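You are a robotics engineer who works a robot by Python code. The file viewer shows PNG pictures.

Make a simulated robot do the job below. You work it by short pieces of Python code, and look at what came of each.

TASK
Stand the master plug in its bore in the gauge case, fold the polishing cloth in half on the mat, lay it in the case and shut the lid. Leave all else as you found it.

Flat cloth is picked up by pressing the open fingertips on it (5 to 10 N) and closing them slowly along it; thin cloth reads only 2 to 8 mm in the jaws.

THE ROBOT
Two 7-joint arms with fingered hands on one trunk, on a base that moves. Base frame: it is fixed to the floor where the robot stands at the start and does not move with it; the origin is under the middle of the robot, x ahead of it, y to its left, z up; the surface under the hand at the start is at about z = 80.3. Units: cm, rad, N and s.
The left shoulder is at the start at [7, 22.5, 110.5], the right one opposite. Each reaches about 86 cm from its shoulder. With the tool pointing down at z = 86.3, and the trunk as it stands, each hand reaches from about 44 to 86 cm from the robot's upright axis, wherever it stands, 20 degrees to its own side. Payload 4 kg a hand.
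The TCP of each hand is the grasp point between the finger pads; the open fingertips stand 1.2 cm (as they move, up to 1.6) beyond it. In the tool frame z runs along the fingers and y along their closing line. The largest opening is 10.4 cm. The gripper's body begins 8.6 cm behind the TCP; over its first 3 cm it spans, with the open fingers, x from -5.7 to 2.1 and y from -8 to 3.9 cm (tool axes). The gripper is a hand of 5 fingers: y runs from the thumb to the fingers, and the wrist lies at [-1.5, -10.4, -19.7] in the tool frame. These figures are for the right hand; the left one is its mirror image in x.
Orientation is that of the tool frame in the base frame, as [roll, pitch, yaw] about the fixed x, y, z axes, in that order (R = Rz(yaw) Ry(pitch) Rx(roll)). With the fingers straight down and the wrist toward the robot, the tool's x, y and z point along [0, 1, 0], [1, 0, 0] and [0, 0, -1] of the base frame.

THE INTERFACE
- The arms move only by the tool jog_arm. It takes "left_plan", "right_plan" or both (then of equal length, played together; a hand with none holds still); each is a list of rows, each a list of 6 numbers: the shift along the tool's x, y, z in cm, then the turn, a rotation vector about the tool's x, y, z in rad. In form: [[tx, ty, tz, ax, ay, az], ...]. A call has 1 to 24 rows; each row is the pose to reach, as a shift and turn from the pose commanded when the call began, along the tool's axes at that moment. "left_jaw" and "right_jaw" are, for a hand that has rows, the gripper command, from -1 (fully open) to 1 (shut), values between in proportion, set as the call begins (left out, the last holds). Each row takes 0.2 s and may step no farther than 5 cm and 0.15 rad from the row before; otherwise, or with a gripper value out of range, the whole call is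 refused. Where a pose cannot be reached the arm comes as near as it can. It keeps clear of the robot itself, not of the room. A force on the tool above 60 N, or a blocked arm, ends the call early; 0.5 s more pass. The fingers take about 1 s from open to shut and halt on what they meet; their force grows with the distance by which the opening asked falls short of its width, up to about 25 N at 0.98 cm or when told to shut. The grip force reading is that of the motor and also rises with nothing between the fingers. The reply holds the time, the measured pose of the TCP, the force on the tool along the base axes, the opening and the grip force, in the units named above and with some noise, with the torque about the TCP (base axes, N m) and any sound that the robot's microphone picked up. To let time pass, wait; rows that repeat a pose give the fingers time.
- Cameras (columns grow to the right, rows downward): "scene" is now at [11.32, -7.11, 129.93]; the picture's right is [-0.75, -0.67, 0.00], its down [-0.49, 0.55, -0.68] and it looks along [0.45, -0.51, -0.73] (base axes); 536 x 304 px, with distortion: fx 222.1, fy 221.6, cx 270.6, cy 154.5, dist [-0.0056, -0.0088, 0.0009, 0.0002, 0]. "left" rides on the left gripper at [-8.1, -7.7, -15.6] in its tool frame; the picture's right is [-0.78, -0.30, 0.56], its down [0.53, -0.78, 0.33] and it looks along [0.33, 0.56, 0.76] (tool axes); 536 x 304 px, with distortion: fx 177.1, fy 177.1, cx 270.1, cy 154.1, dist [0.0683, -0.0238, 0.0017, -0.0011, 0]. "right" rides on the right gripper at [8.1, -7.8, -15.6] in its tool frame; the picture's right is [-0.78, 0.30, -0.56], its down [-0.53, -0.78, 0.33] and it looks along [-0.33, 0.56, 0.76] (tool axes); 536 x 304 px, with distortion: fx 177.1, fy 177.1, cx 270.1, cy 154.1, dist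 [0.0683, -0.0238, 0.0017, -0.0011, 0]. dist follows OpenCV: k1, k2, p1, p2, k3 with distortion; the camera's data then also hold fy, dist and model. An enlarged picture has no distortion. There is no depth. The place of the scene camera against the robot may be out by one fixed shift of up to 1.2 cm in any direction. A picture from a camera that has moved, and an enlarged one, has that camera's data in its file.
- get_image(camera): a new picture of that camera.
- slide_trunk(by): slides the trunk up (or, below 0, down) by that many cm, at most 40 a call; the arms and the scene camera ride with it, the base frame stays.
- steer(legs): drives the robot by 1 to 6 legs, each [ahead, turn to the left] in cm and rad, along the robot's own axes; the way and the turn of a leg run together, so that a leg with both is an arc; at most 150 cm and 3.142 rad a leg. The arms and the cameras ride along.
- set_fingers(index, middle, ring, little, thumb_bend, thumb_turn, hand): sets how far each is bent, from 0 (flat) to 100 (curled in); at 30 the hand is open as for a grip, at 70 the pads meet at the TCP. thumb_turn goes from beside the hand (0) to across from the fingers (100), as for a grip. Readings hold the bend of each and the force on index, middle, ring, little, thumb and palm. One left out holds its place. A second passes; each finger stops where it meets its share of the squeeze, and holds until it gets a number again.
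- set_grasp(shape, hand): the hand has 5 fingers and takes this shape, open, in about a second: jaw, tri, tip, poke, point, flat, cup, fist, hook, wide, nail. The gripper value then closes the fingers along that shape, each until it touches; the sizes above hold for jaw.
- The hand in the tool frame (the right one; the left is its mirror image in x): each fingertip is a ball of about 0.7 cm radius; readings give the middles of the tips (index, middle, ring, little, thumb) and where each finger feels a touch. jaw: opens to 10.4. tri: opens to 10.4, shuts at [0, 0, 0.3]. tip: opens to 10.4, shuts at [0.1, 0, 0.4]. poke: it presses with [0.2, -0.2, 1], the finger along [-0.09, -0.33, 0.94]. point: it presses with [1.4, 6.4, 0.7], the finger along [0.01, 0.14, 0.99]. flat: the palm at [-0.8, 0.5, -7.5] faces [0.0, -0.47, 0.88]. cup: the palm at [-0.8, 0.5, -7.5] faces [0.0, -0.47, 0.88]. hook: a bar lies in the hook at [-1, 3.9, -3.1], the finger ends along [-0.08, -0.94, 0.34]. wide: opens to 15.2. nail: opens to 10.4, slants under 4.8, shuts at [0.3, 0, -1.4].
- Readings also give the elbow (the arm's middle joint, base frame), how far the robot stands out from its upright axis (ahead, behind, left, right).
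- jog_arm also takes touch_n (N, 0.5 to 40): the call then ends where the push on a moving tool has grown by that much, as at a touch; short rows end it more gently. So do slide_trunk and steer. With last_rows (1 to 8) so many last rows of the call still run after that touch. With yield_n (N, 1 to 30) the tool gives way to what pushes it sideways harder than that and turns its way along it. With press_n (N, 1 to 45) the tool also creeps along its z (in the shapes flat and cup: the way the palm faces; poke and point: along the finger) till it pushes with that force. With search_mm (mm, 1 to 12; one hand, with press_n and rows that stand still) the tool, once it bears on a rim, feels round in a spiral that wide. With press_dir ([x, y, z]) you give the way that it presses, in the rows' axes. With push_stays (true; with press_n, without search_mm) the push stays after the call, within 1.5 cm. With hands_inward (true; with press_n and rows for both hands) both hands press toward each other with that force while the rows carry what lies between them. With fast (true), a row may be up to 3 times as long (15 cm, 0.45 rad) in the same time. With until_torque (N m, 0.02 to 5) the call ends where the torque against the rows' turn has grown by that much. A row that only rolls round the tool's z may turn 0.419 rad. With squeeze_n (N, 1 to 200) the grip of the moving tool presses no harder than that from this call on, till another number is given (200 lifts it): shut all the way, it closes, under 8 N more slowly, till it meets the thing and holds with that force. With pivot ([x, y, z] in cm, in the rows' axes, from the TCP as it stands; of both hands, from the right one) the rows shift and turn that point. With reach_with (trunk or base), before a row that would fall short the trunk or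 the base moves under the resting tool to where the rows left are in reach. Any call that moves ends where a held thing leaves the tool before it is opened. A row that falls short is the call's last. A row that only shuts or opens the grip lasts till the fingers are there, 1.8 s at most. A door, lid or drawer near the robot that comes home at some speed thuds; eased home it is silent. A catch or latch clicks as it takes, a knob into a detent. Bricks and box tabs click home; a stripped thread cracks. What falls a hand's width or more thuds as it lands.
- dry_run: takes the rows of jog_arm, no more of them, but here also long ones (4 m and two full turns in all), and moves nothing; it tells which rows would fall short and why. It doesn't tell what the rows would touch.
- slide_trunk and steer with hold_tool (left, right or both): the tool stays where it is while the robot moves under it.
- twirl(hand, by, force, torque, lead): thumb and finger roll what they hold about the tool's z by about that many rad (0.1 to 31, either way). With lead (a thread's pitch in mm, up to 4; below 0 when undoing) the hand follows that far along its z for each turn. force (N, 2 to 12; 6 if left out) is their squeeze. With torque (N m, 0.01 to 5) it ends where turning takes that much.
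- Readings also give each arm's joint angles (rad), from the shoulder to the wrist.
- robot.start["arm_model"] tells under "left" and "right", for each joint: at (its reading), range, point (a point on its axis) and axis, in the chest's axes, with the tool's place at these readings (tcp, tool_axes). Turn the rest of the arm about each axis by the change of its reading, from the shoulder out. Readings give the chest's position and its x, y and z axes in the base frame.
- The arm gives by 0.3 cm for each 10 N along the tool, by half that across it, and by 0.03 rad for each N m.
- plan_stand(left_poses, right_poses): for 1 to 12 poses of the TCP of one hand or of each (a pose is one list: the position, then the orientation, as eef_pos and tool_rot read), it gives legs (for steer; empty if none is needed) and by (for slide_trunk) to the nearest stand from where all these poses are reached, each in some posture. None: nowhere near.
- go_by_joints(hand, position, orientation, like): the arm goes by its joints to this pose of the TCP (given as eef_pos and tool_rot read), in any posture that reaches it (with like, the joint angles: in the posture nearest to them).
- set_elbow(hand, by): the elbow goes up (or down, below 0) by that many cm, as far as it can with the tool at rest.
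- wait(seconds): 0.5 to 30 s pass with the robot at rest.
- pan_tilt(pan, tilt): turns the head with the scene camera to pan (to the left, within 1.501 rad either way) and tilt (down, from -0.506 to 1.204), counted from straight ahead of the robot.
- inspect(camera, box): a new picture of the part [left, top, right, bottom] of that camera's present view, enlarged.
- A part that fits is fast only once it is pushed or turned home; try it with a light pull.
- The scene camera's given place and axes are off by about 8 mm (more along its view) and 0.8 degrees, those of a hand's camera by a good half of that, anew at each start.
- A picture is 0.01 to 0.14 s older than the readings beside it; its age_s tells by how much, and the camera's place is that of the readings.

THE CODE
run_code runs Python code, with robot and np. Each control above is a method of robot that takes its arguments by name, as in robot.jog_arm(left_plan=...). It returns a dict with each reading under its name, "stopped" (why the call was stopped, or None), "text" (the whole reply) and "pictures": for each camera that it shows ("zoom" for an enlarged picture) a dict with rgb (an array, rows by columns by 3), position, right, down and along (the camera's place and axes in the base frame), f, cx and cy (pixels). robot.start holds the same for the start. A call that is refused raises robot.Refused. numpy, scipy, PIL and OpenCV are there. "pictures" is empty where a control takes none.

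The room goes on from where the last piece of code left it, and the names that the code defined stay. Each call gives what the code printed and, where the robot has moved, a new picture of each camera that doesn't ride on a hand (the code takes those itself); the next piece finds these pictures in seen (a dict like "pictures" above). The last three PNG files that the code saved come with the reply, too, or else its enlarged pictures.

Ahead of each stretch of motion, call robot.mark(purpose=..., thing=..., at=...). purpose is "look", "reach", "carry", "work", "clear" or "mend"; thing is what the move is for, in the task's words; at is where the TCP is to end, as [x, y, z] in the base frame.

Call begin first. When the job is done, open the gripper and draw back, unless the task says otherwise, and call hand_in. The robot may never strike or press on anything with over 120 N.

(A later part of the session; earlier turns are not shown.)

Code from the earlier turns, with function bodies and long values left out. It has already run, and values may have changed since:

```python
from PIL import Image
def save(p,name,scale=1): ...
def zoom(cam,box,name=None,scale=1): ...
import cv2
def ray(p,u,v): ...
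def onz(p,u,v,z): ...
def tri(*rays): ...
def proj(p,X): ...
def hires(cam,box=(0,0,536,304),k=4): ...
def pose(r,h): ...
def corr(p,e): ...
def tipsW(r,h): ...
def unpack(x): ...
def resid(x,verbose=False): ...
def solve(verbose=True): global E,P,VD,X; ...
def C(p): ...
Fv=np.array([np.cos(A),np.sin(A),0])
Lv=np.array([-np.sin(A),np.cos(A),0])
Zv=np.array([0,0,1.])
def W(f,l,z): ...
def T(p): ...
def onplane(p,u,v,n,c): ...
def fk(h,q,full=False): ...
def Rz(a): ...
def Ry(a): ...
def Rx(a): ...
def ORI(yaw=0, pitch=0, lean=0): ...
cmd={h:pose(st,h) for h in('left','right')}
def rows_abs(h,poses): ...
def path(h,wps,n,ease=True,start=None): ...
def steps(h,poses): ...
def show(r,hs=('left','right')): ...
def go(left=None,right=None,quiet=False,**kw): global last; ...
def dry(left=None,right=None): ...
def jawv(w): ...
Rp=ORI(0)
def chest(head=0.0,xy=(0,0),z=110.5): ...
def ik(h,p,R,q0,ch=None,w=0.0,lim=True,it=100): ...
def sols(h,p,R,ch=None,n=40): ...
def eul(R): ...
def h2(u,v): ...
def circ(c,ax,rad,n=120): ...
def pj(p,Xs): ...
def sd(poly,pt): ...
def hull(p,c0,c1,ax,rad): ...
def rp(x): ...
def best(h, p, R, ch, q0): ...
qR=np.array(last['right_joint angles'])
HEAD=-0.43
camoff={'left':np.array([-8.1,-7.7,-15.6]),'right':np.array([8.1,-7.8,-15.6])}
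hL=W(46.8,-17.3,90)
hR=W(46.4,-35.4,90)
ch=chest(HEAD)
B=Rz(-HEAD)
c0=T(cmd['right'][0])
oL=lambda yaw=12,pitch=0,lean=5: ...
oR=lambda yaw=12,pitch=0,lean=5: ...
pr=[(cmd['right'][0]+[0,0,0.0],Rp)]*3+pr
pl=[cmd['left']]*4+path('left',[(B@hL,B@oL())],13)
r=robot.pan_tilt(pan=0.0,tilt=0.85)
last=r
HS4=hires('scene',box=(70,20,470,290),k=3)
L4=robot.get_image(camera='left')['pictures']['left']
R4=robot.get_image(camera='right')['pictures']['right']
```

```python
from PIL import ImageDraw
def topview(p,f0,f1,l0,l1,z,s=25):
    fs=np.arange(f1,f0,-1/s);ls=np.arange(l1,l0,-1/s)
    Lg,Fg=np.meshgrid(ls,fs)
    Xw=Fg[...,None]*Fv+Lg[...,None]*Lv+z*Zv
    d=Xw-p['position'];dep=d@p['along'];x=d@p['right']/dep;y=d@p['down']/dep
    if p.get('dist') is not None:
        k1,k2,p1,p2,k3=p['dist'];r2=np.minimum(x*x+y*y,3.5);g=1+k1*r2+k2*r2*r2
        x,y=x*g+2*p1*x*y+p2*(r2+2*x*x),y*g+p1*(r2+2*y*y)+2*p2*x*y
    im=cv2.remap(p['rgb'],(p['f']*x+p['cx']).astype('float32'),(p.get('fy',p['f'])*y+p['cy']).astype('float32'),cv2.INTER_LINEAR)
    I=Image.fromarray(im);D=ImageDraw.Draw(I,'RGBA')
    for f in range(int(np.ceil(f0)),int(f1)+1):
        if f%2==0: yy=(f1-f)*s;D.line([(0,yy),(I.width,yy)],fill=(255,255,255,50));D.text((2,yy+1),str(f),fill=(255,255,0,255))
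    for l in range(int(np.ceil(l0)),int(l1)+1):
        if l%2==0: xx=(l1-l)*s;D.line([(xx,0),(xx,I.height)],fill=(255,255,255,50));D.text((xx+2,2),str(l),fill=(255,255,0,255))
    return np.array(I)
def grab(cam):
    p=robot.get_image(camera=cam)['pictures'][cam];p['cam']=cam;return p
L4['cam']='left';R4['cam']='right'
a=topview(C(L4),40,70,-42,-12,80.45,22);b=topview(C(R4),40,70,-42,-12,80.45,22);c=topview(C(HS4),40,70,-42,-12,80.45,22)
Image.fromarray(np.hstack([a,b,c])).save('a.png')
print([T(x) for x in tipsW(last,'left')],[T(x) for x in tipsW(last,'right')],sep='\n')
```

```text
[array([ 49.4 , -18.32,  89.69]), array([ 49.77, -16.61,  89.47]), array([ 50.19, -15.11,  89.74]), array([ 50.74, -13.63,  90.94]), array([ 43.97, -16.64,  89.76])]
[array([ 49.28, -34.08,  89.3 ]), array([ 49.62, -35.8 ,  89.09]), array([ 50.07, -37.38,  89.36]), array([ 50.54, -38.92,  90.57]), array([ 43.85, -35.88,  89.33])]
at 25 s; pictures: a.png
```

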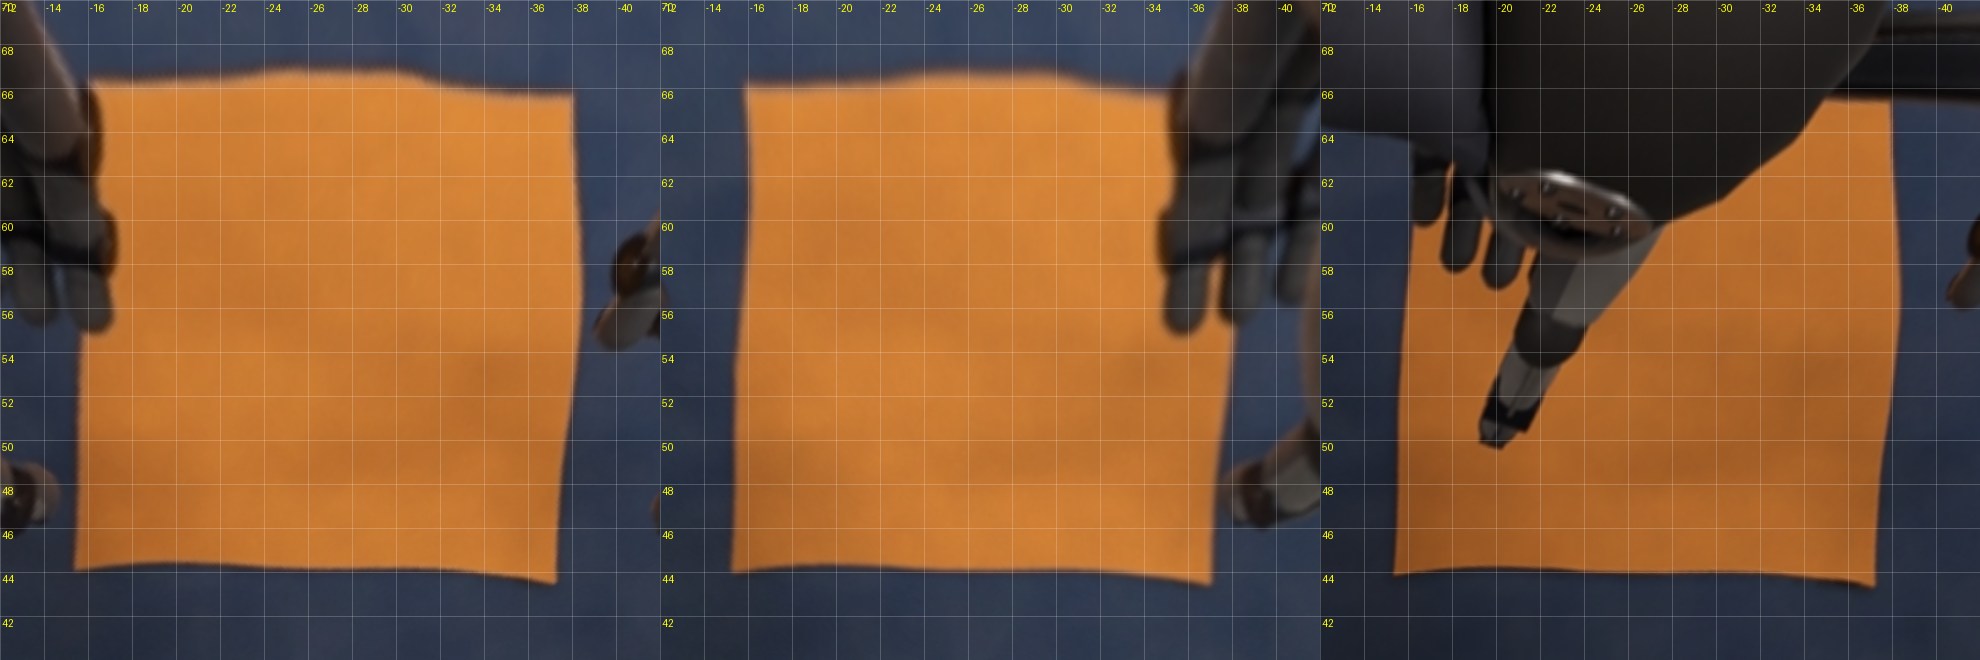

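```python
gL=W(47.6,-17.6,82.1);gR=W(47.05,-35.0,82.1)
RL=oL(14,1.7,3);RR=oR(14,1.7,3)
pl=path('left',[(gL,RL)],7);pr=path('right',[(gR,RR)],7)
robot.mark(purpose='reach',thing='polishing cloth',at=[float(a) for a in gR-[0,0,.45]])
r=go(left=pl,right=pr)
r=go(left=[cmd['left']]*5,right=[cmd['right']]*5,press_n=7)
for h in cmd: print(np.array([T(x) for x in tipsW(r,h)]))
zl=zoom('left',[215,130,355,240],'a.png',2);zr=zoom('right',[185,130,325,240],'b.png',2)
```

```text
t 26.4 stopped None
left T [ 47.57 -17.61  82.01] base [ 41.44 -29.25  82.01] rot [3.113, 0.044, 1.065] F [-0.41  1.13  0.4 ] tq [0.07, -0.04, 0.0] w 4.25 gf 0.0 ff [0.0, 0.0, 0.0, 0.1, 0.1, 0.0] q [1.536, 0.101, -1.817, 1.759, -2.346, 1.365, -1.375] elb [46.56, 5.25, 109.0]
right T [ 46.92 -35.06  82.06] base [ 36.33 -45.94  82.06] rot [3.114, -0.048, 1.555] F [ 0.12 -0.07  0.8 ] tq [0.01, 0.01, 0.0] w 4.11 gf 0.0 ff [0.1, 0.0, 0.0, 0.0, 0.1, 0.0] q [0.581, 1.065, -0.639, 1.972, 1.049, -1.072, 0.293] elb [-5.07, -53.5, 97.01]
  > left joints allow a turn about the tool's z of: [1.047, -1.745]
  > right joints allow a turn about the tool's z of: [2.443, -3.316]
t 27.9 stopped None
left T [ 47.55 -17.65  81.56] base [ 41.41 -29.28  81.56] rot [3.114, 0.047, 1.066] F [ 0.2  -0.36  8.  ] tq [0.12, 0.18, 0.01] w 4.13 gf 0.0 ff [0.0, 0.0, 0.0, 0.1, 0.0, 0.0] q [1.527, 0.098, -1.82, 1.747, -2.351, 1.354, -1.377] elb [46.27, 4.97, 108.52]
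right T [ 47.05 -35.04  81.72] base [ 36.46 -45.96  81.72] rot [3.117, -0.046, 1.554] F [-1.24 -0.02  6.6 ] tq [-0.01, 0.21, -0.01] w 4.26 gf 0.0 ff [0.0, 0.1, 0.1, 0.0, 0.1, 0.0] q [0.578, 1.058, -0.644, 1.962, 1.04, -1.066, 0.29] elb [-4.87, -53.3, 97.05]
  > left joints allow a turn about the tool's z of: [1.047, -1.745]
  > right joints allow a turn about the tool's z of: [2.443, -3.316]
[[ 50.08 -18.88  81.28]
 [ 50.52 -17.18  81.14]
 [ 50.99 -15.71  81.47]
 [ 51.54 -14.29  82.75]
 [ 44.86 -16.9   81.14]]
[[ 49.66 -33.74  81.43]
 [ 50.06 -35.45  81.3 ]
 [ 50.54 -37.01  81.64]
 [ 51.01 -38.5   82.92]
 [ 44.26 -35.86  81.35]]
at 28 s; pictures: scene, a.png, b.png
```

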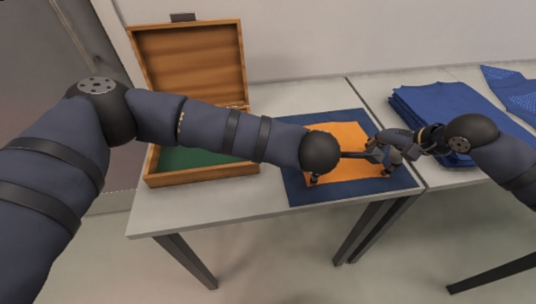

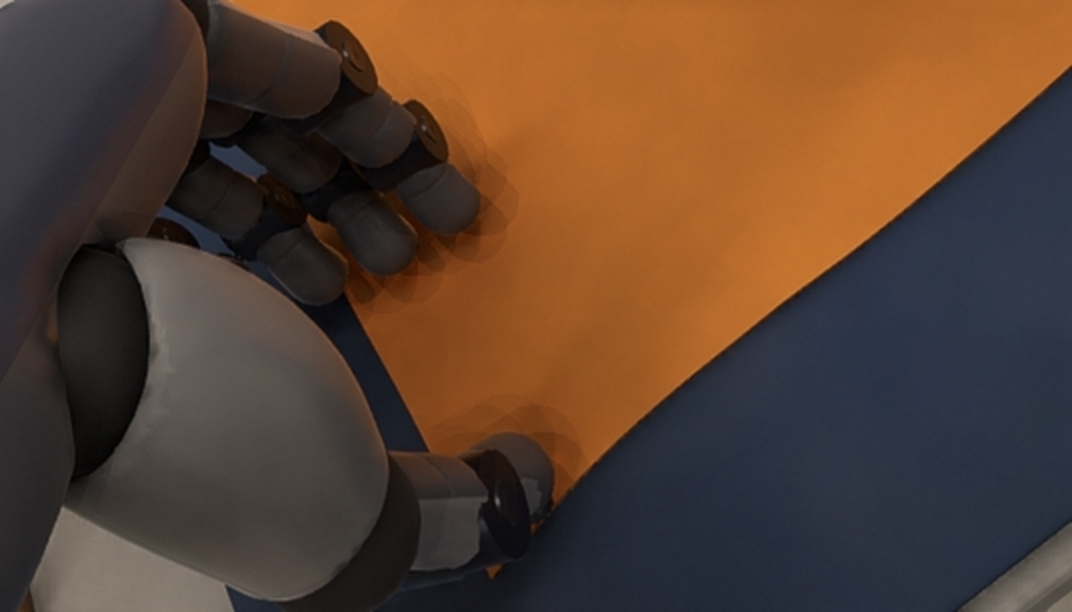

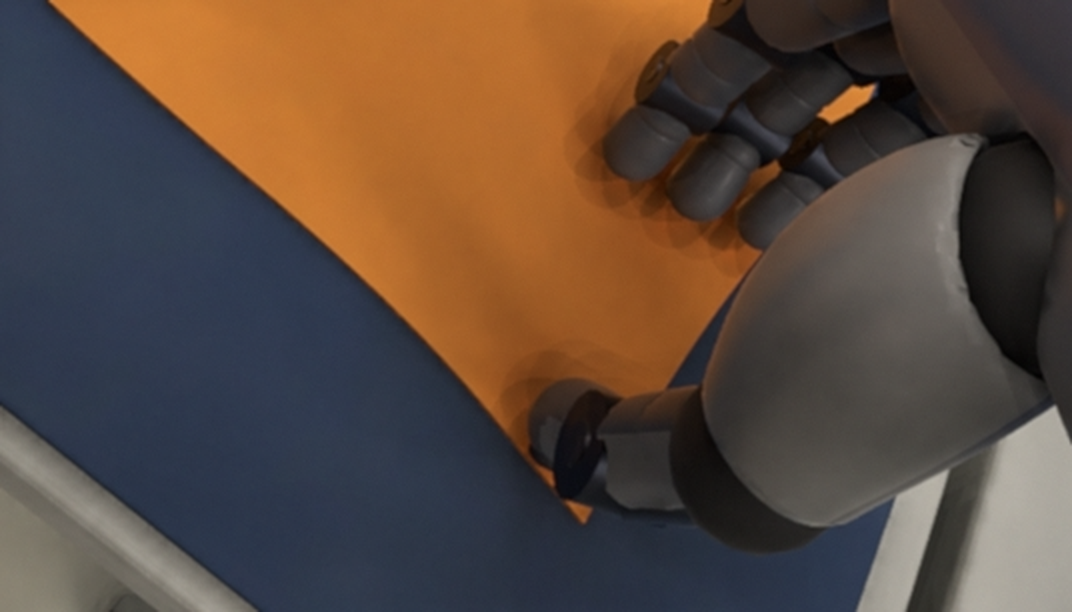

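```python
def cop(r,h):
    F=T(r[h+'_force']);M=T(r[h+'_wrist_torque'])*100
    return np.array([(-M[1]-1.0*F[0])/F[2],(M[0]-1.0*F[1])/F[2]])
RL=oL(14,-0.3,3);RR=oR(14,-0.3,3)
robot.mark(purpose='work',thing='polishing cloth',at=[float(a) for a in cmd['right'][0]])
r=go(left=[(cmd['left'][0],RL)]*4,right=[(cmd['right'][0],RR)]*4,press_n=7)
for h in cmd: print(h,cop(r,h),np.array([T(x) for x in tipsW(r,h)])[:,2])
```

```text
t 29.2 stopped None
left T [ 47.65 -17.61  81.47] base [ 41.52 -29.27  81.47] rot [-3.138, 0.05, 1.065] F [ 0.21 -1.19  3.7 ] tq [0.0, -0.08, -0.07] w 4.18 gf 0.0 ff [0.1, 0.0, 0.0, 0.1, 0.0, 0.0] q [1.527, 0.105, -1.812, 1.735, -2.32, 1.34, -1.401] elb [46.48, 4.97, 108.64]
right T [ 47.06 -35.19  81.54] base [ 36.43 -46.11  81.54] rot [3.139, -0.053, 1.562] F [-1.02 -1.2   8.1 ] tq [0.0, 0.2, -0.02] w 3.93 gf 0.0 ff [0.0, 0.1, 0.0, 0.0, 0.0, 0.1] q [0.599, 1.047, -0.651, 1.943, 1.066, -1.094, 0.267] elb [-4.17, -53.47, 96.66]
  > left joints allow a turn about the tool's z of: [1.047, -1.745]
  > right joints allow a turn about the tool's z of: [2.618, -3.142]
left [2.03 0.88] [81.11 81.01 81.28 82.55 81.15]
right [-2.26 -0.49] [81.19 81.05 81.37 82.64 81.11]
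at 29 s; pictures: scene
```

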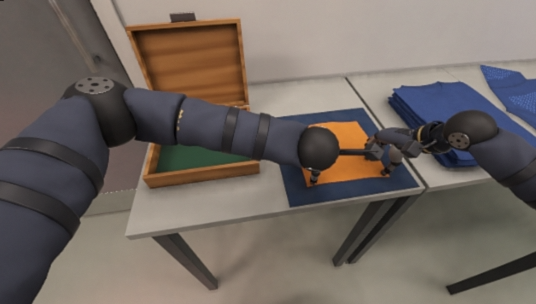

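```python
RL=oL(14,0.2,3);RR=oR(14,-1.3,3)
r=go(left=[(cmd['left'][0]-[0,0,.08],RL)]*5,right=[(cmd['right'][0]-[0,0,.03],RR)]*5,press_n=7.5)
for h in cmd: print(h,cop(r,h),np.array([T(x) for x in tipsW(r,h)])[:,2])
print(r['text'])
```

```text
t 30.7 stopped None
left T [ 47.51 -17.78  81.46] base [ 41.34 -29.4   81.46] rot [3.134, 0.05, 1.064] F [-0.19 -0.05  7.3 ] tq [-0.02, -0.14, -0.05] w 4.29 gf 0.0 ff [0.0, 0.0, 0.1, 0.0, 0.0, 0.0] q [1.527, 0.103, -1.815, 1.74, -2.33, 1.342, -1.393] elb [46.48, 4.97, 108.64]
right T [ 47.07 -35.08  81.57] base [ 36.47 -46.    81.57] rot [-3.132, -0.053, 1.553] F [ 0.89 -1.01  7.8 ] tq [-0.11, -0.18, 0.01] w 4.27 gf 0.1 ff [0.1, 0.0, 0.1, 0.0, 0.1, 0.0] q [0.609, 1.037, -0.656, 1.937, 1.058, -1.114, 0.279] elb [-3.93, -53.37, 96.78]
  > left joints allow a turn about the tool's z of: [1.047, -1.745]
  > right joints allow a turn about the tool's z of: [2.618, -3.142]
left [1.95 0.24] [81.13 81.05 81.31 82.57 81.11]
right [ 2.48 -0.64] [81.19 81.18 81.37 82.63 81.28]
t: 30.7
left_eef_pos: [41.34, -29.4, 81.46]
left_tool_rot: [3.134, 0.05, 1.064]
left_force: [-0.2, 0.0, 7.3]
left_mean force: [0.07, -0.29, 7.92]
left_wrist_torque: [-0.02, -0.14, -0.05]
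left_gripper_width: 4.29
left_finger_force: 0.0
left_shape: jaw
left_bend: [54.0, 54.0, 54.0, 54.0, 53.0, 100.0]
left_finger forces: [0.0, 0.0, 0.1, 0.0, 0.0, 0.0]
left_fingertips: [[-0.56, 2.75, 0.38], [1.1, 2.84, 0.38], [2.72, 2.87, 0.04], [4.17, 3.1, -1.3], [-0.02, -2.83, 0.33]]
left_joint angles: [1.527, 0.103, -1.815, 1.74, -2.33, 1.342, -1.393]
left_elbow: [46.48, 4.97, 108.64]
right_eef_pos: [36.47, -46.0, 81.57]
right_tool_rot: [-3.132, -0.053, 1.553]
right_force: [0.6, -1.2, 7.8]
right_mean force: [0.16, -1.06, 7.29]
right_wrist_torque: [-0.11, -0.18, 0.01]
right_gripper_width: 4.27
right_finger_force: 0.1
right_shape: jaw
right_bend: [54.0, 55.0, 54.0, 54.0, 53.0, 100.0]
right_finger forces: [0.1, 0.0, 0.1, 0.0, 0.1, 0.0]
right_fingertips: [[0.62, 2.84, 0.39], [-1.1, 2.71, 0.31], [-2.75, 2.91, 0.03], [-4.25, 3.04, -1.32], [-0.04, -2.92, 0.32]]
right_joint angles: [0.609, 1.037, -0.656, 1.937, 1.058, -1.114, 0.279]
right_elbow: [-3.93, -53.37, 96.78]
left joints allow a turn about the tool's z of: [1.047, -1.745]
right joints allow a turn about the tool's z of: [2.618, -3.142]
trunk travel left (down, up): [-59.9, 34.1]
robot x, y, heading: [-0.04, 0.2, -0.427]
stands out: [59.2, 27.0, 30.8, 58.3]
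chest position: [-0.15, -0.03, 110.44]
chest axes: [[0.9104, -0.4138, 0.0013], [0.4138, 0.9104, -0.0001], [-0.0012, 0.0006, 1.0]]
head pan, tilt: [0.0, 0.848]
at 31 s; pictures: scene
```

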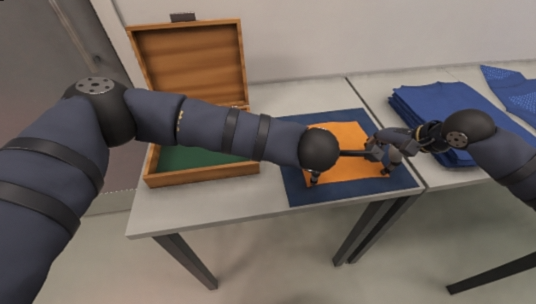

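```python
RL=oL(14,0.7,3);RR=oR(14,-0.7,3)
r=go(left=[(cmd['left'][0],RL)]*10,right=[(cmd['right'][0],RR)]*10,press_n=7.5,left_jaw=1,right_jaw=1,squeeze_n=7.5)
for h in cmd: print(h,cop(r,h),r[h+'_fingertips'])
zl=zoom('left',[200,110,380,250],'a.png',2);zr=zoom('right',[160,110,340,250],'b.png',2)
zs=zoom('scene',[270,110,420,210],'c.png',2)
```

```text
t 33.2 stopped None
left T [ 47.86 -17.65  81.54] base [ 41.71 -29.36  81.54] rot [3.124, 0.053, 1.069] F [ 4.   -1.42  5.5 ] tq [-0.06, -0.16, -0.06] w 1.5 gf 7.4 ff [0.1, 0.1, 0.0, 0.1, 0.0, 0.0] q [1.525, 0.101, -1.819, 1.738, -2.344, 1.347, -1.381] elb [46.21, 5.02, 108.14]
right T [ 47.17 -35.06  81.71] base [ 36.57 -46.01  81.71] rot [-3.125, -0.056, 1.552] F [-1.53 -0.1   8.8 ] tq [-0.02, 0.05, 0.01] w 0.44 gf 7.8 ff [0.0, 0.0, 0.1, 0.1, 0.1, 0.0] q [0.614, 1.035, -0.656, 1.937, 1.066, -1.126, 0.279] elb [-3.89, -53.38, 97.03]
  > left joints allow a turn about the tool's z of: [1.047, -1.745]
  > right joints allow a turn about the tool's z of: [2.618, -3.142]
left [ 2.36 -0.05] [[-0.62, -0.29, 0.22], [1.07, 2.51, 0.34], [2.74, 0.62, 0.01], [4.21, 0.79, -1.22], [-0.04, -1.25, 0.12]]
right [-0.32 -0.35] [[0.65, 0.32, 0.37], [-1.14, 2.7, 0.38], [-2.73, 0.48, 0.03], [-4.34, 0.72, -1.25], [-0.01, -0.73, 0.39]]
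at 33 s; pictures: scene, a.png, b.png, c.png
```

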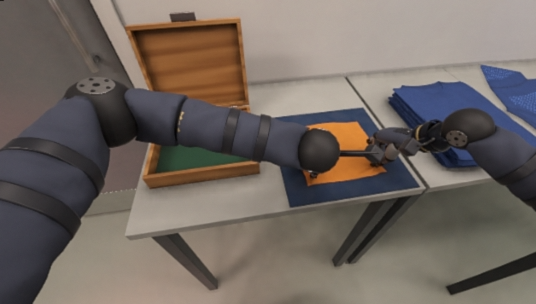

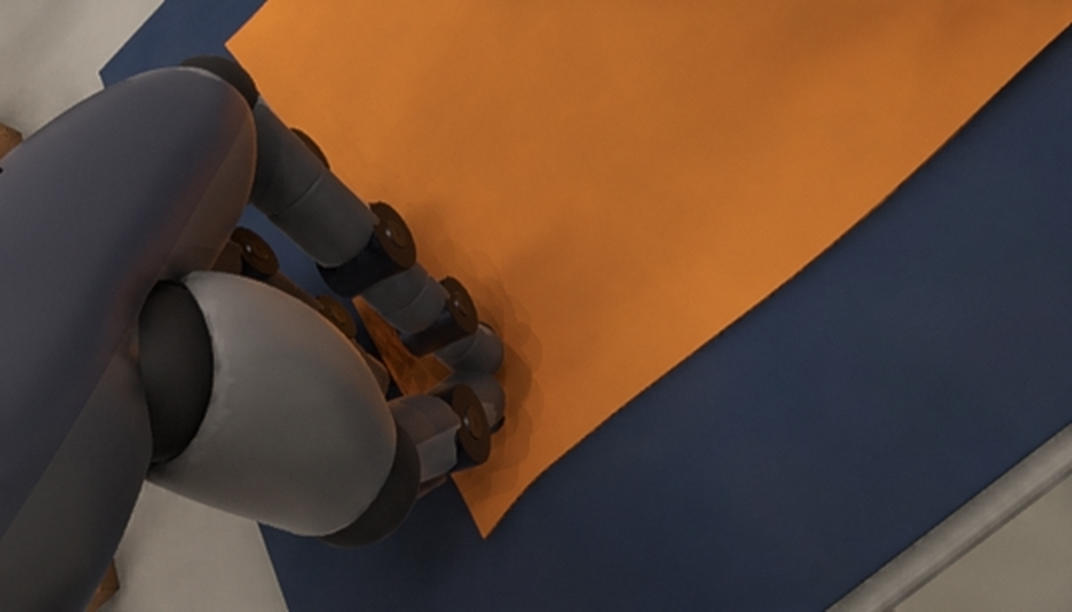

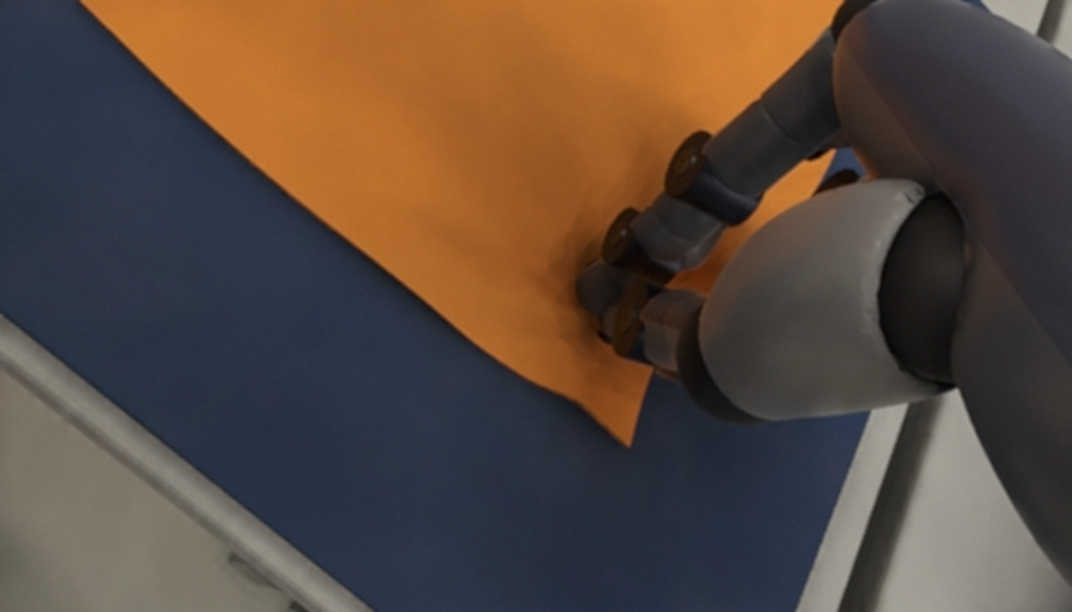

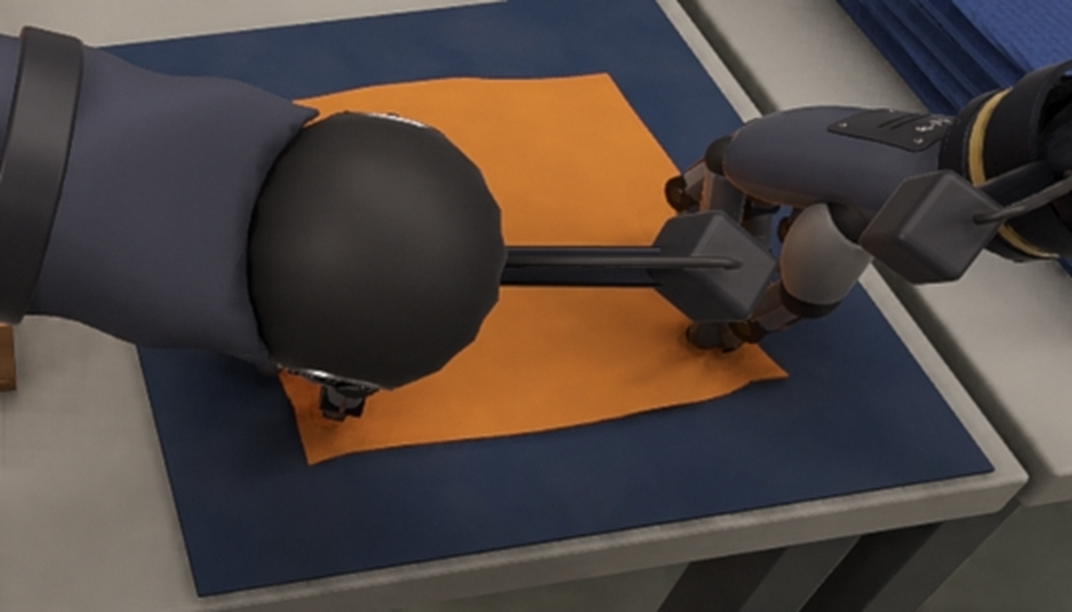

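```python
HL5=hires('left',box=(200,0,536,304),k=3);HR5=hires('right',box=(0,0,336,304),k=3)
a=topview(C(HL5),40,70,-42,-12,80.45,30);b=topview(C(HR5),40,70,-42,-12,80.45,30)
Image.fromarray(np.hstack([a,b])).save('a.png')
Image.fromarray(np.hstack([HL5['rgb'],HR5['rgb']])).save('b.png')
print(last['text'])
```

```text
t: 33.2
left_eef_pos: [41.71, -29.36, 81.54]
left_tool_rot: [3.124, 0.053, 1.069]
left_force: [3.5, -2.4, 5.5]
left_mean force: [0.76, -1.32, 6.85]
left_wrist_torque: [-0.06, -0.16, -0.06]
left_gripper_width: 1.5
left_finger_force: 7.4
left_shape: jaw
left_bend: [72.0, 57.0, 70.0, 70.0, 63.0, 100.0]
left_finger forces: [0.1, 0.1, 0.0, 0.1, 0.0, 0.0]
left_fingertips: [[-0.62, -0.29, 0.22], [1.07, 2.51, 0.34], [2.74, 0.62, 0.01], [4.21, 0.79, -1.22], [-0.04, -1.25, 0.12]]
left_joint angles: [1.525, 0.101, -1.819, 1.738, -2.344, 1.347, -1.381]
left_elbow: [46.21, 5.02, 108.14]
right_eef_pos: [36.57, -46.01, 81.71]
right_tool_rot: [-3.125, -0.056, 1.552]
right_force: [-1.5, 0.3, 8.8]
right_mean force: [1.33, -0.89, 7.91]
right_wrist_torque: [-0.02, 0.05, 0.01]
right_gripper_width: 0.44
right_finger_force: 7.8
right_shape: jaw
right_bend: [70.0, 55.0, 71.0, 71.0, 70.0, 100.0]
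right_finger forces: [0.0, 0.0, 0.1, 0.1, 0.1, 0.0]
right_fingertips: [[0.65, 0.32, 0.37], [-1.14, 2.7, 0.38], [-2.73, 0.48, 0.03], [-4.34, 0.72, -1.25], [-0.01, -0.73, 0.39]]
right_joint angles: [0.614, 1.035, -0.656, 1.937, 1.066, -1.126, 0.279]
right_elbow: [-3.89, -53.38, 97.03]
left joints allow a turn about the tool's z of: [1.047, -1.745]
right joints allow a turn about the tool's z of: [2.618, -3.142]
trunk travel left (down, up): [-59.9, 34.1]
robot x, y, heading: [-0.04, 0.2, -0.427]
stands out: [58.9, 27.0, 30.8, 58.2]
chest position: [-0.12, -0.02, 110.44]
chest axes: [[0.9104, -0.4138, 0.001], [0.4138, 0.9104, -0.0003], [-0.0008, 0.0007, 1.0]]
head pan, tilt: [0.0, 0.848]
at 33 s; pictures: a.png
```

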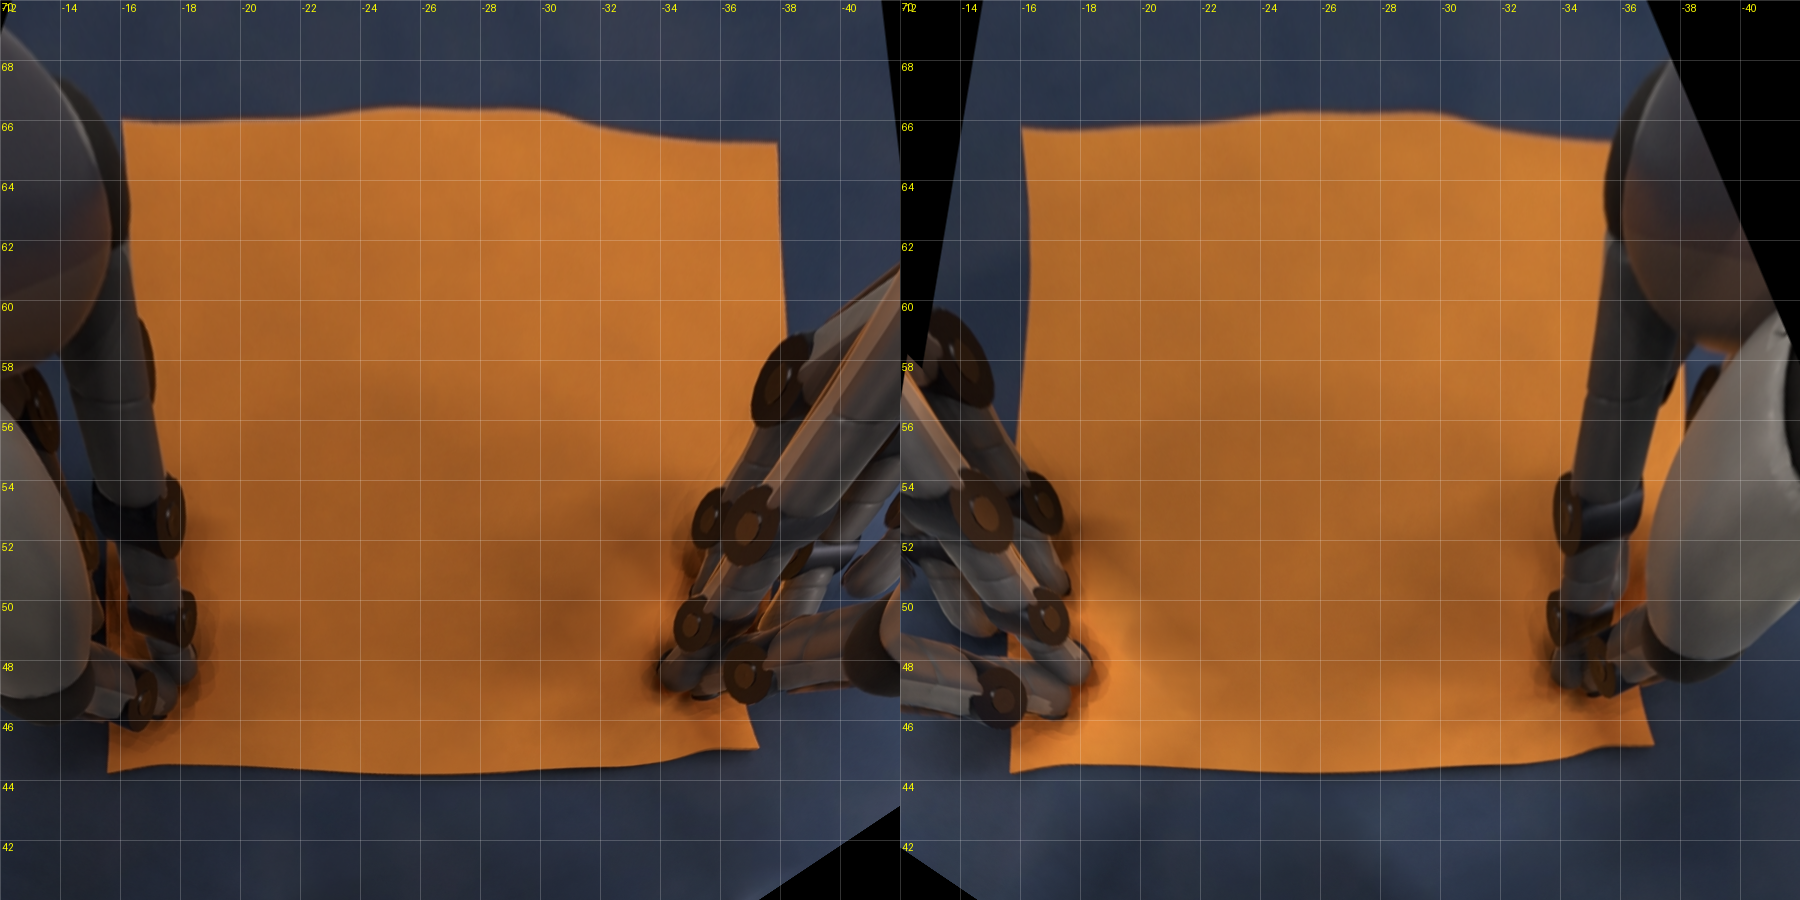

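```python
def zoomat(cam,Xw,wpx=90,name=None,scale=2):
    p=grab(cam);u,v=proj(C(p),Xw);hh=wpx*304/536
    x0=np.clip(u-wpx/2,0,536-wpx);y0=np.clip(v-hh/2,0,304-hh)
    z=zoom(cam,[int(x0),int(y0),int(x0+wpx),int(y0+hh)],name,scale);z['cam']=cam;return z
z1=zoomat('left',cmd['right'][0]+W(1,0,-0.5),110,'a.png');z2=zoomat('right',cmd['left'][0]+W(1,0,-.5),110,'b.png');z3=zoomat('scene',cmd['right'][0]+W(0,0,-.5),50,'c.png')
```

```text
at 33 s; pictures: a.png, b.png, c.png
```

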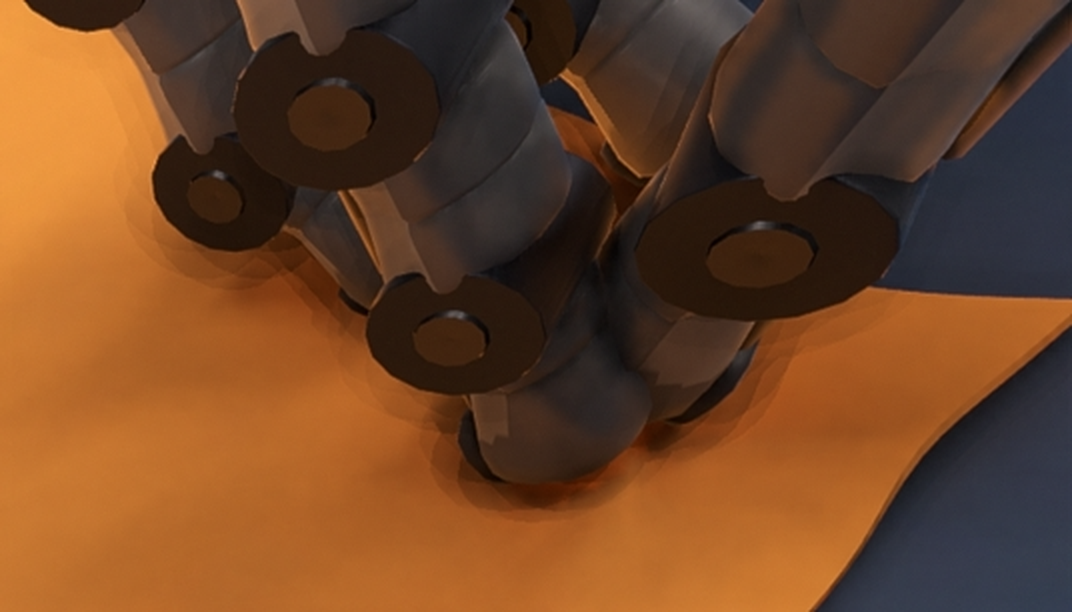

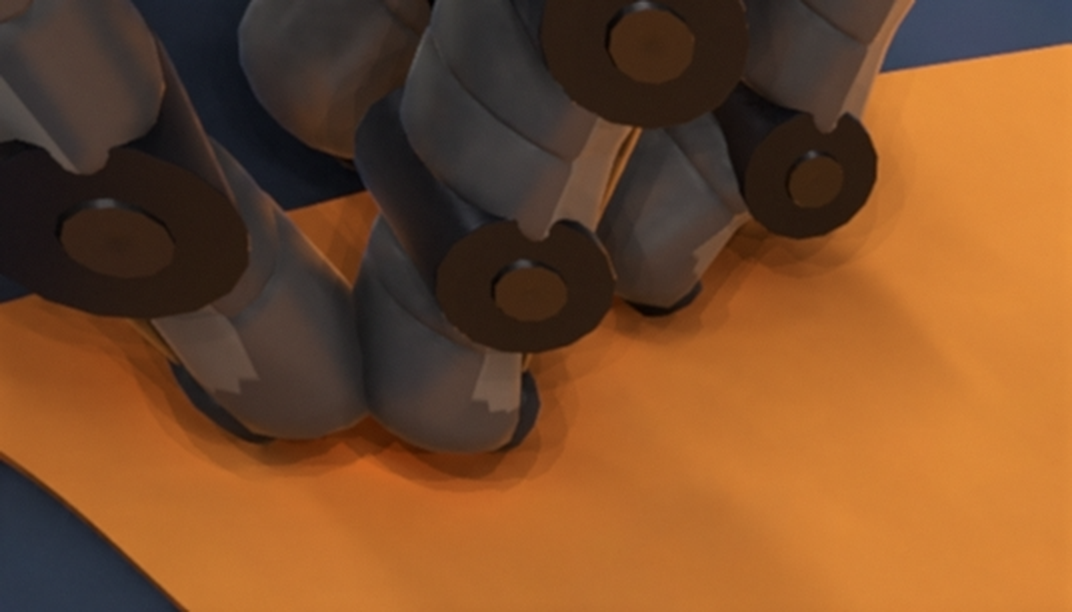

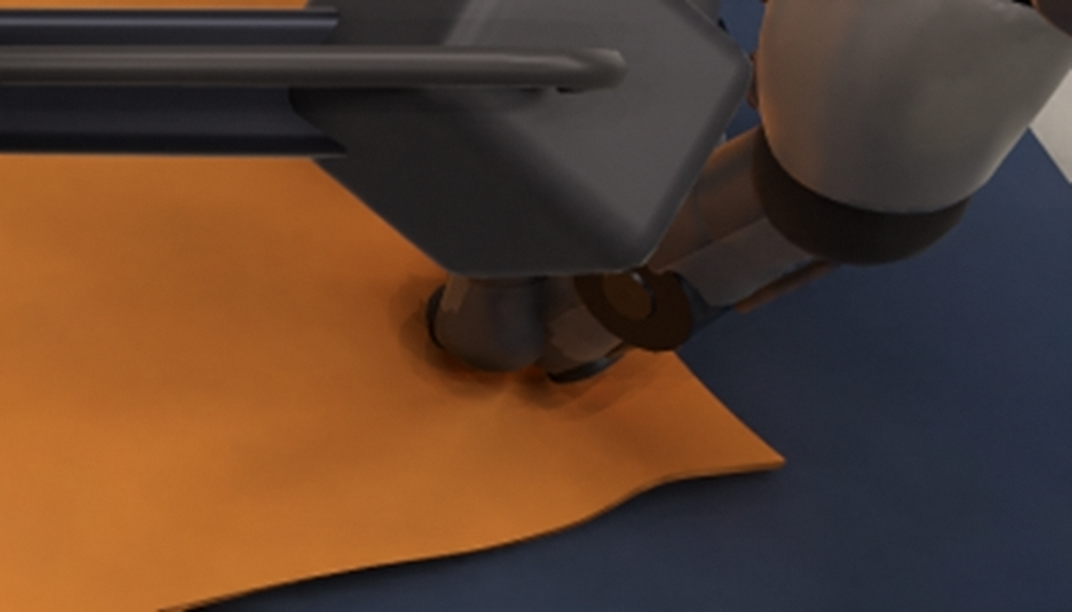

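```python
r=go(left=[(cmd['left'][0],RL)]*6,right=[(cmd['right'][0],RR)]*6,press_n=6,left_jaw=1,right_jaw=1,squeeze_n=200)
for h in cmd: print(h,cop(r,h),r[h+'_fingertips'])
z1=zoomat('left',cmd['right'][0]+W(1,0,-0.5),160,'a.png');z2=zoomat('right',cmd['left'][0]+W(1,0,-.5),160,'b.png');z3=zoomat('scene',W(48,-26,81),130,'c.png')
```

```text
t 34.6 stopped stopped in row 4 (left hand): the held thing left the tool; the commanded pose is now the measured one
left T [ 47.77 -17.58  81.53] base [ 41.65 -29.27  81.53] rot [3.132, 0.051, 1.058] F [2.23 0.18 5.4 ] tq [0.05, -0.07, -0.04] w 0.0 gf 0.1 ff [0.1, 0.0, 0.1, 0.0, 0.1, 0.0] q [1.527, 0.106, -1.817, 1.74, -2.335, 1.339, -1.395] elb [46.4, 5.42, 108.53]
right T [ 47.22 -34.89  81.31] base [ 36.66 -45.86  81.31] rot [-3.13, -0.056, 1.557] F [-0.06  0.61  0.  ] tq [0.04, -0.01, 0.02] w 0.39 gf 25.3 ff [0.1, 0.0, 0.0, 0.1, 0.0, 0.0] q [0.609, 1.033, -0.658, 1.934, 1.065, -1.115, 0.271] elb [-3.94, -53.36, 96.7]
  > left joints allow a turn about the tool's z of: [1.047, -1.745]
  > right joints allow a turn about the tool's z of: [2.618, -3.142]
  > stopped in row 4 (left hand): the held thing left the tool; the commanded pose is now the measured one
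left [0.6  1.19] [[-0.57, -0.11, 0.28], [1.05, 0.98, 0.26], [2.77, 0.04, 0.01], [4.33, 0.18, -1.18], [0.45, -0.09, 0.03]]
code30:4: RuntimeWarning: divide by zero encountered in scalar divide
  return np.array([(-M[1]-1.0*F[0])/F[2],(M[0]-1.0*F[1])/F[2]])
right [-inf  inf] [[0.56, -0.61, 0.1], [-1.13, 2.04, 0.28], [-2.83, 0.82, -0.06], [-4.34, 1.02, -1.17], [-0.48, 1.24, -0.35]]
at 35 s; pictures: scene, a.png, b.png, c.png
```

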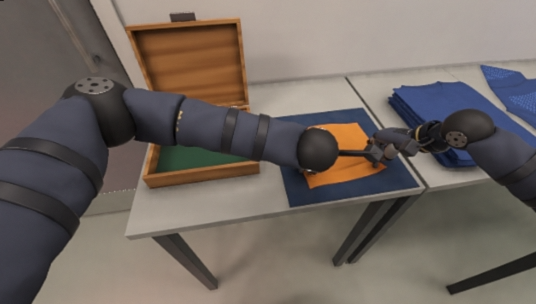

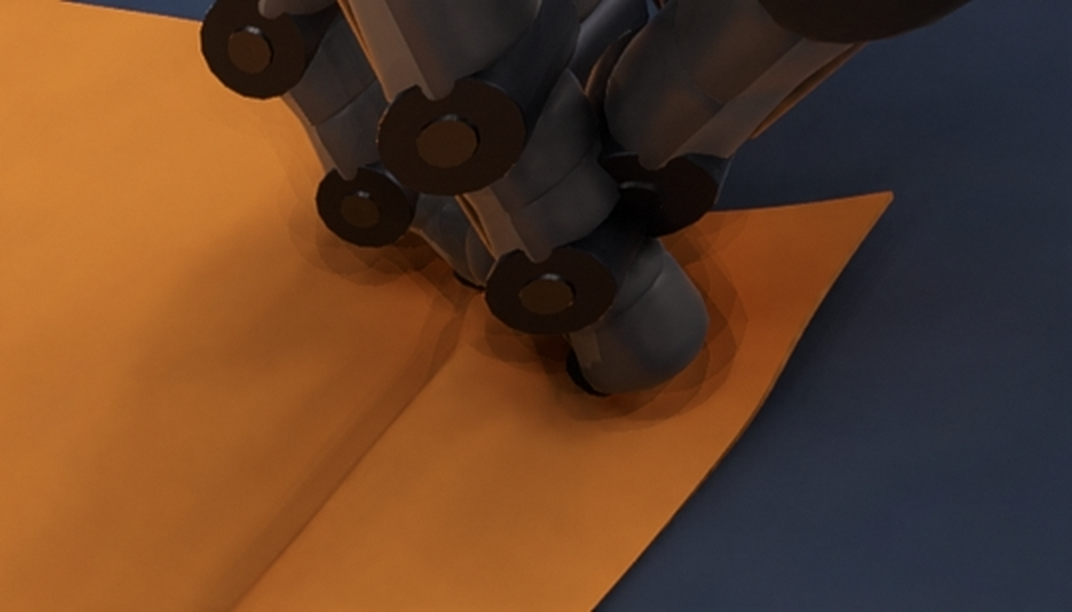

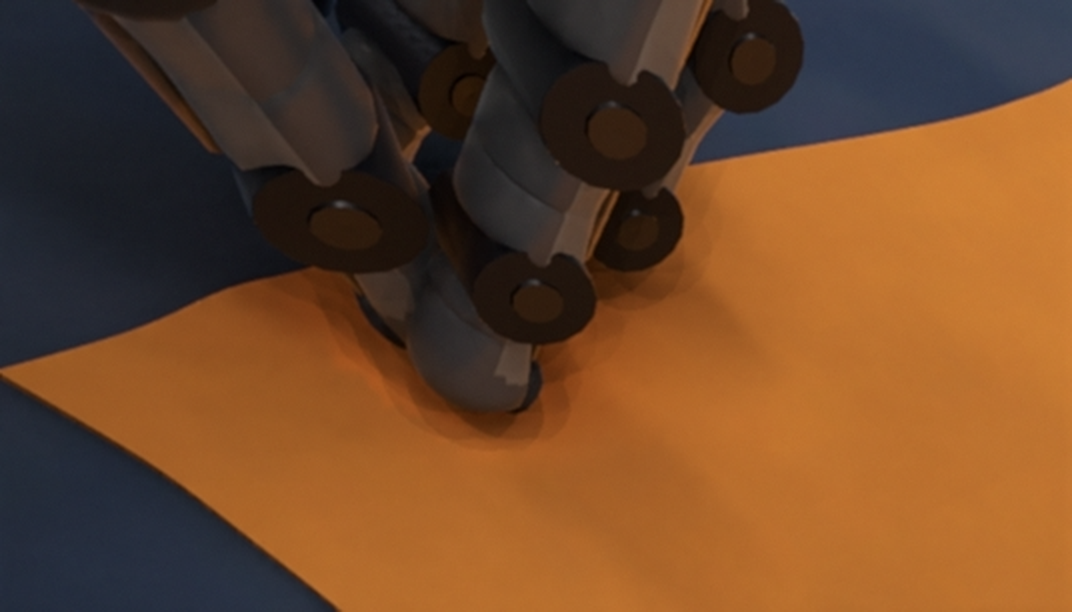

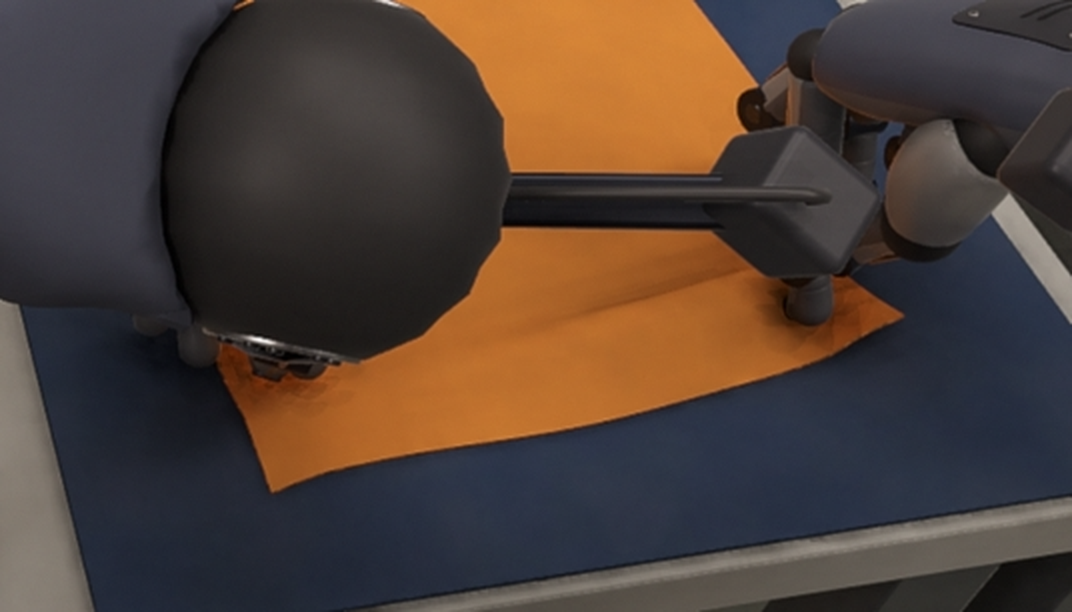

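```python
pl=path('left',[(cmd['left'][0]+[0,0,2.0],RL)],4);pr=path('right',[(cmd['right'][0]+[0,0,2.0],RR)],4)
robot.mark(purpose='work',thing='polishing cloth',at=[float(a) for a in pr[-1][0]])
r=go(left=pl,right=pr)
for h in cmd: print(h,r[h+'_fingertips'])
z1=zoomat('left',cmd['right'][0]+W(1,0,-1.5),200,'a.png');z2=zoomat('right',cmd['left'][0]+W(1,0,-1.5),200,'b.png');z3=zoomat('scene',W(50,-26,81),150,'c.png')
```

```text
t 36.0 stopped None
left T [ 47.58 -17.66  83.26] base [ 41.44 -29.3   83.26] rot [3.136, 0.054, 1.067] F [0.7 0.5 0.1] tq [0.01, -0.03, 0.01] w 0.0 gf 25.0 ff [0.1, 0.0, 0.0, 0.1, 0.0, 0.0] q [1.557, 0.11, -1.791, 1.756, -2.295, 1.365, -1.401] elb [46.25, 5.04, 109.5]
right T [ 47.2  -34.92  83.36] base [ 36.64 -45.88  83.36] rot [-3.127, -0.058, 1.557] F [ 0.26  0.17 -0.7 ] tq [0.01, 0.02, -0.04] w 0.36 gf 25.5 ff [0.0, 0.0, 0.0, 0.1, 0.0, 0.0] q [0.646, 1.04, -0.642, 1.95, 1.093, -1.162, 0.279] elb [-3.81, -53.82, 97.56]
  > left joints allow a turn about the tool's z of: [1.047, -1.745]
  > right joints allow a turn about the tool's z of: [2.618, -3.142]
left [[-0.67, -0.23, 0.13], [1.23, 0.83, 0.56], [2.8, 0.28, 0.03], [4.29, 0.53, -1.09], [0.34, 0.43, 0.0]]
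right [[0.56, -0.61, 0.1], [-1.13, 2.04, 0.28], [-2.83, 0.82, -0.06], [-4.34, 1.02, -1.17], [-0.48, 1.24, -0.35]]
at 40 s; pictures: scene, a.png, b.png, c.png
```

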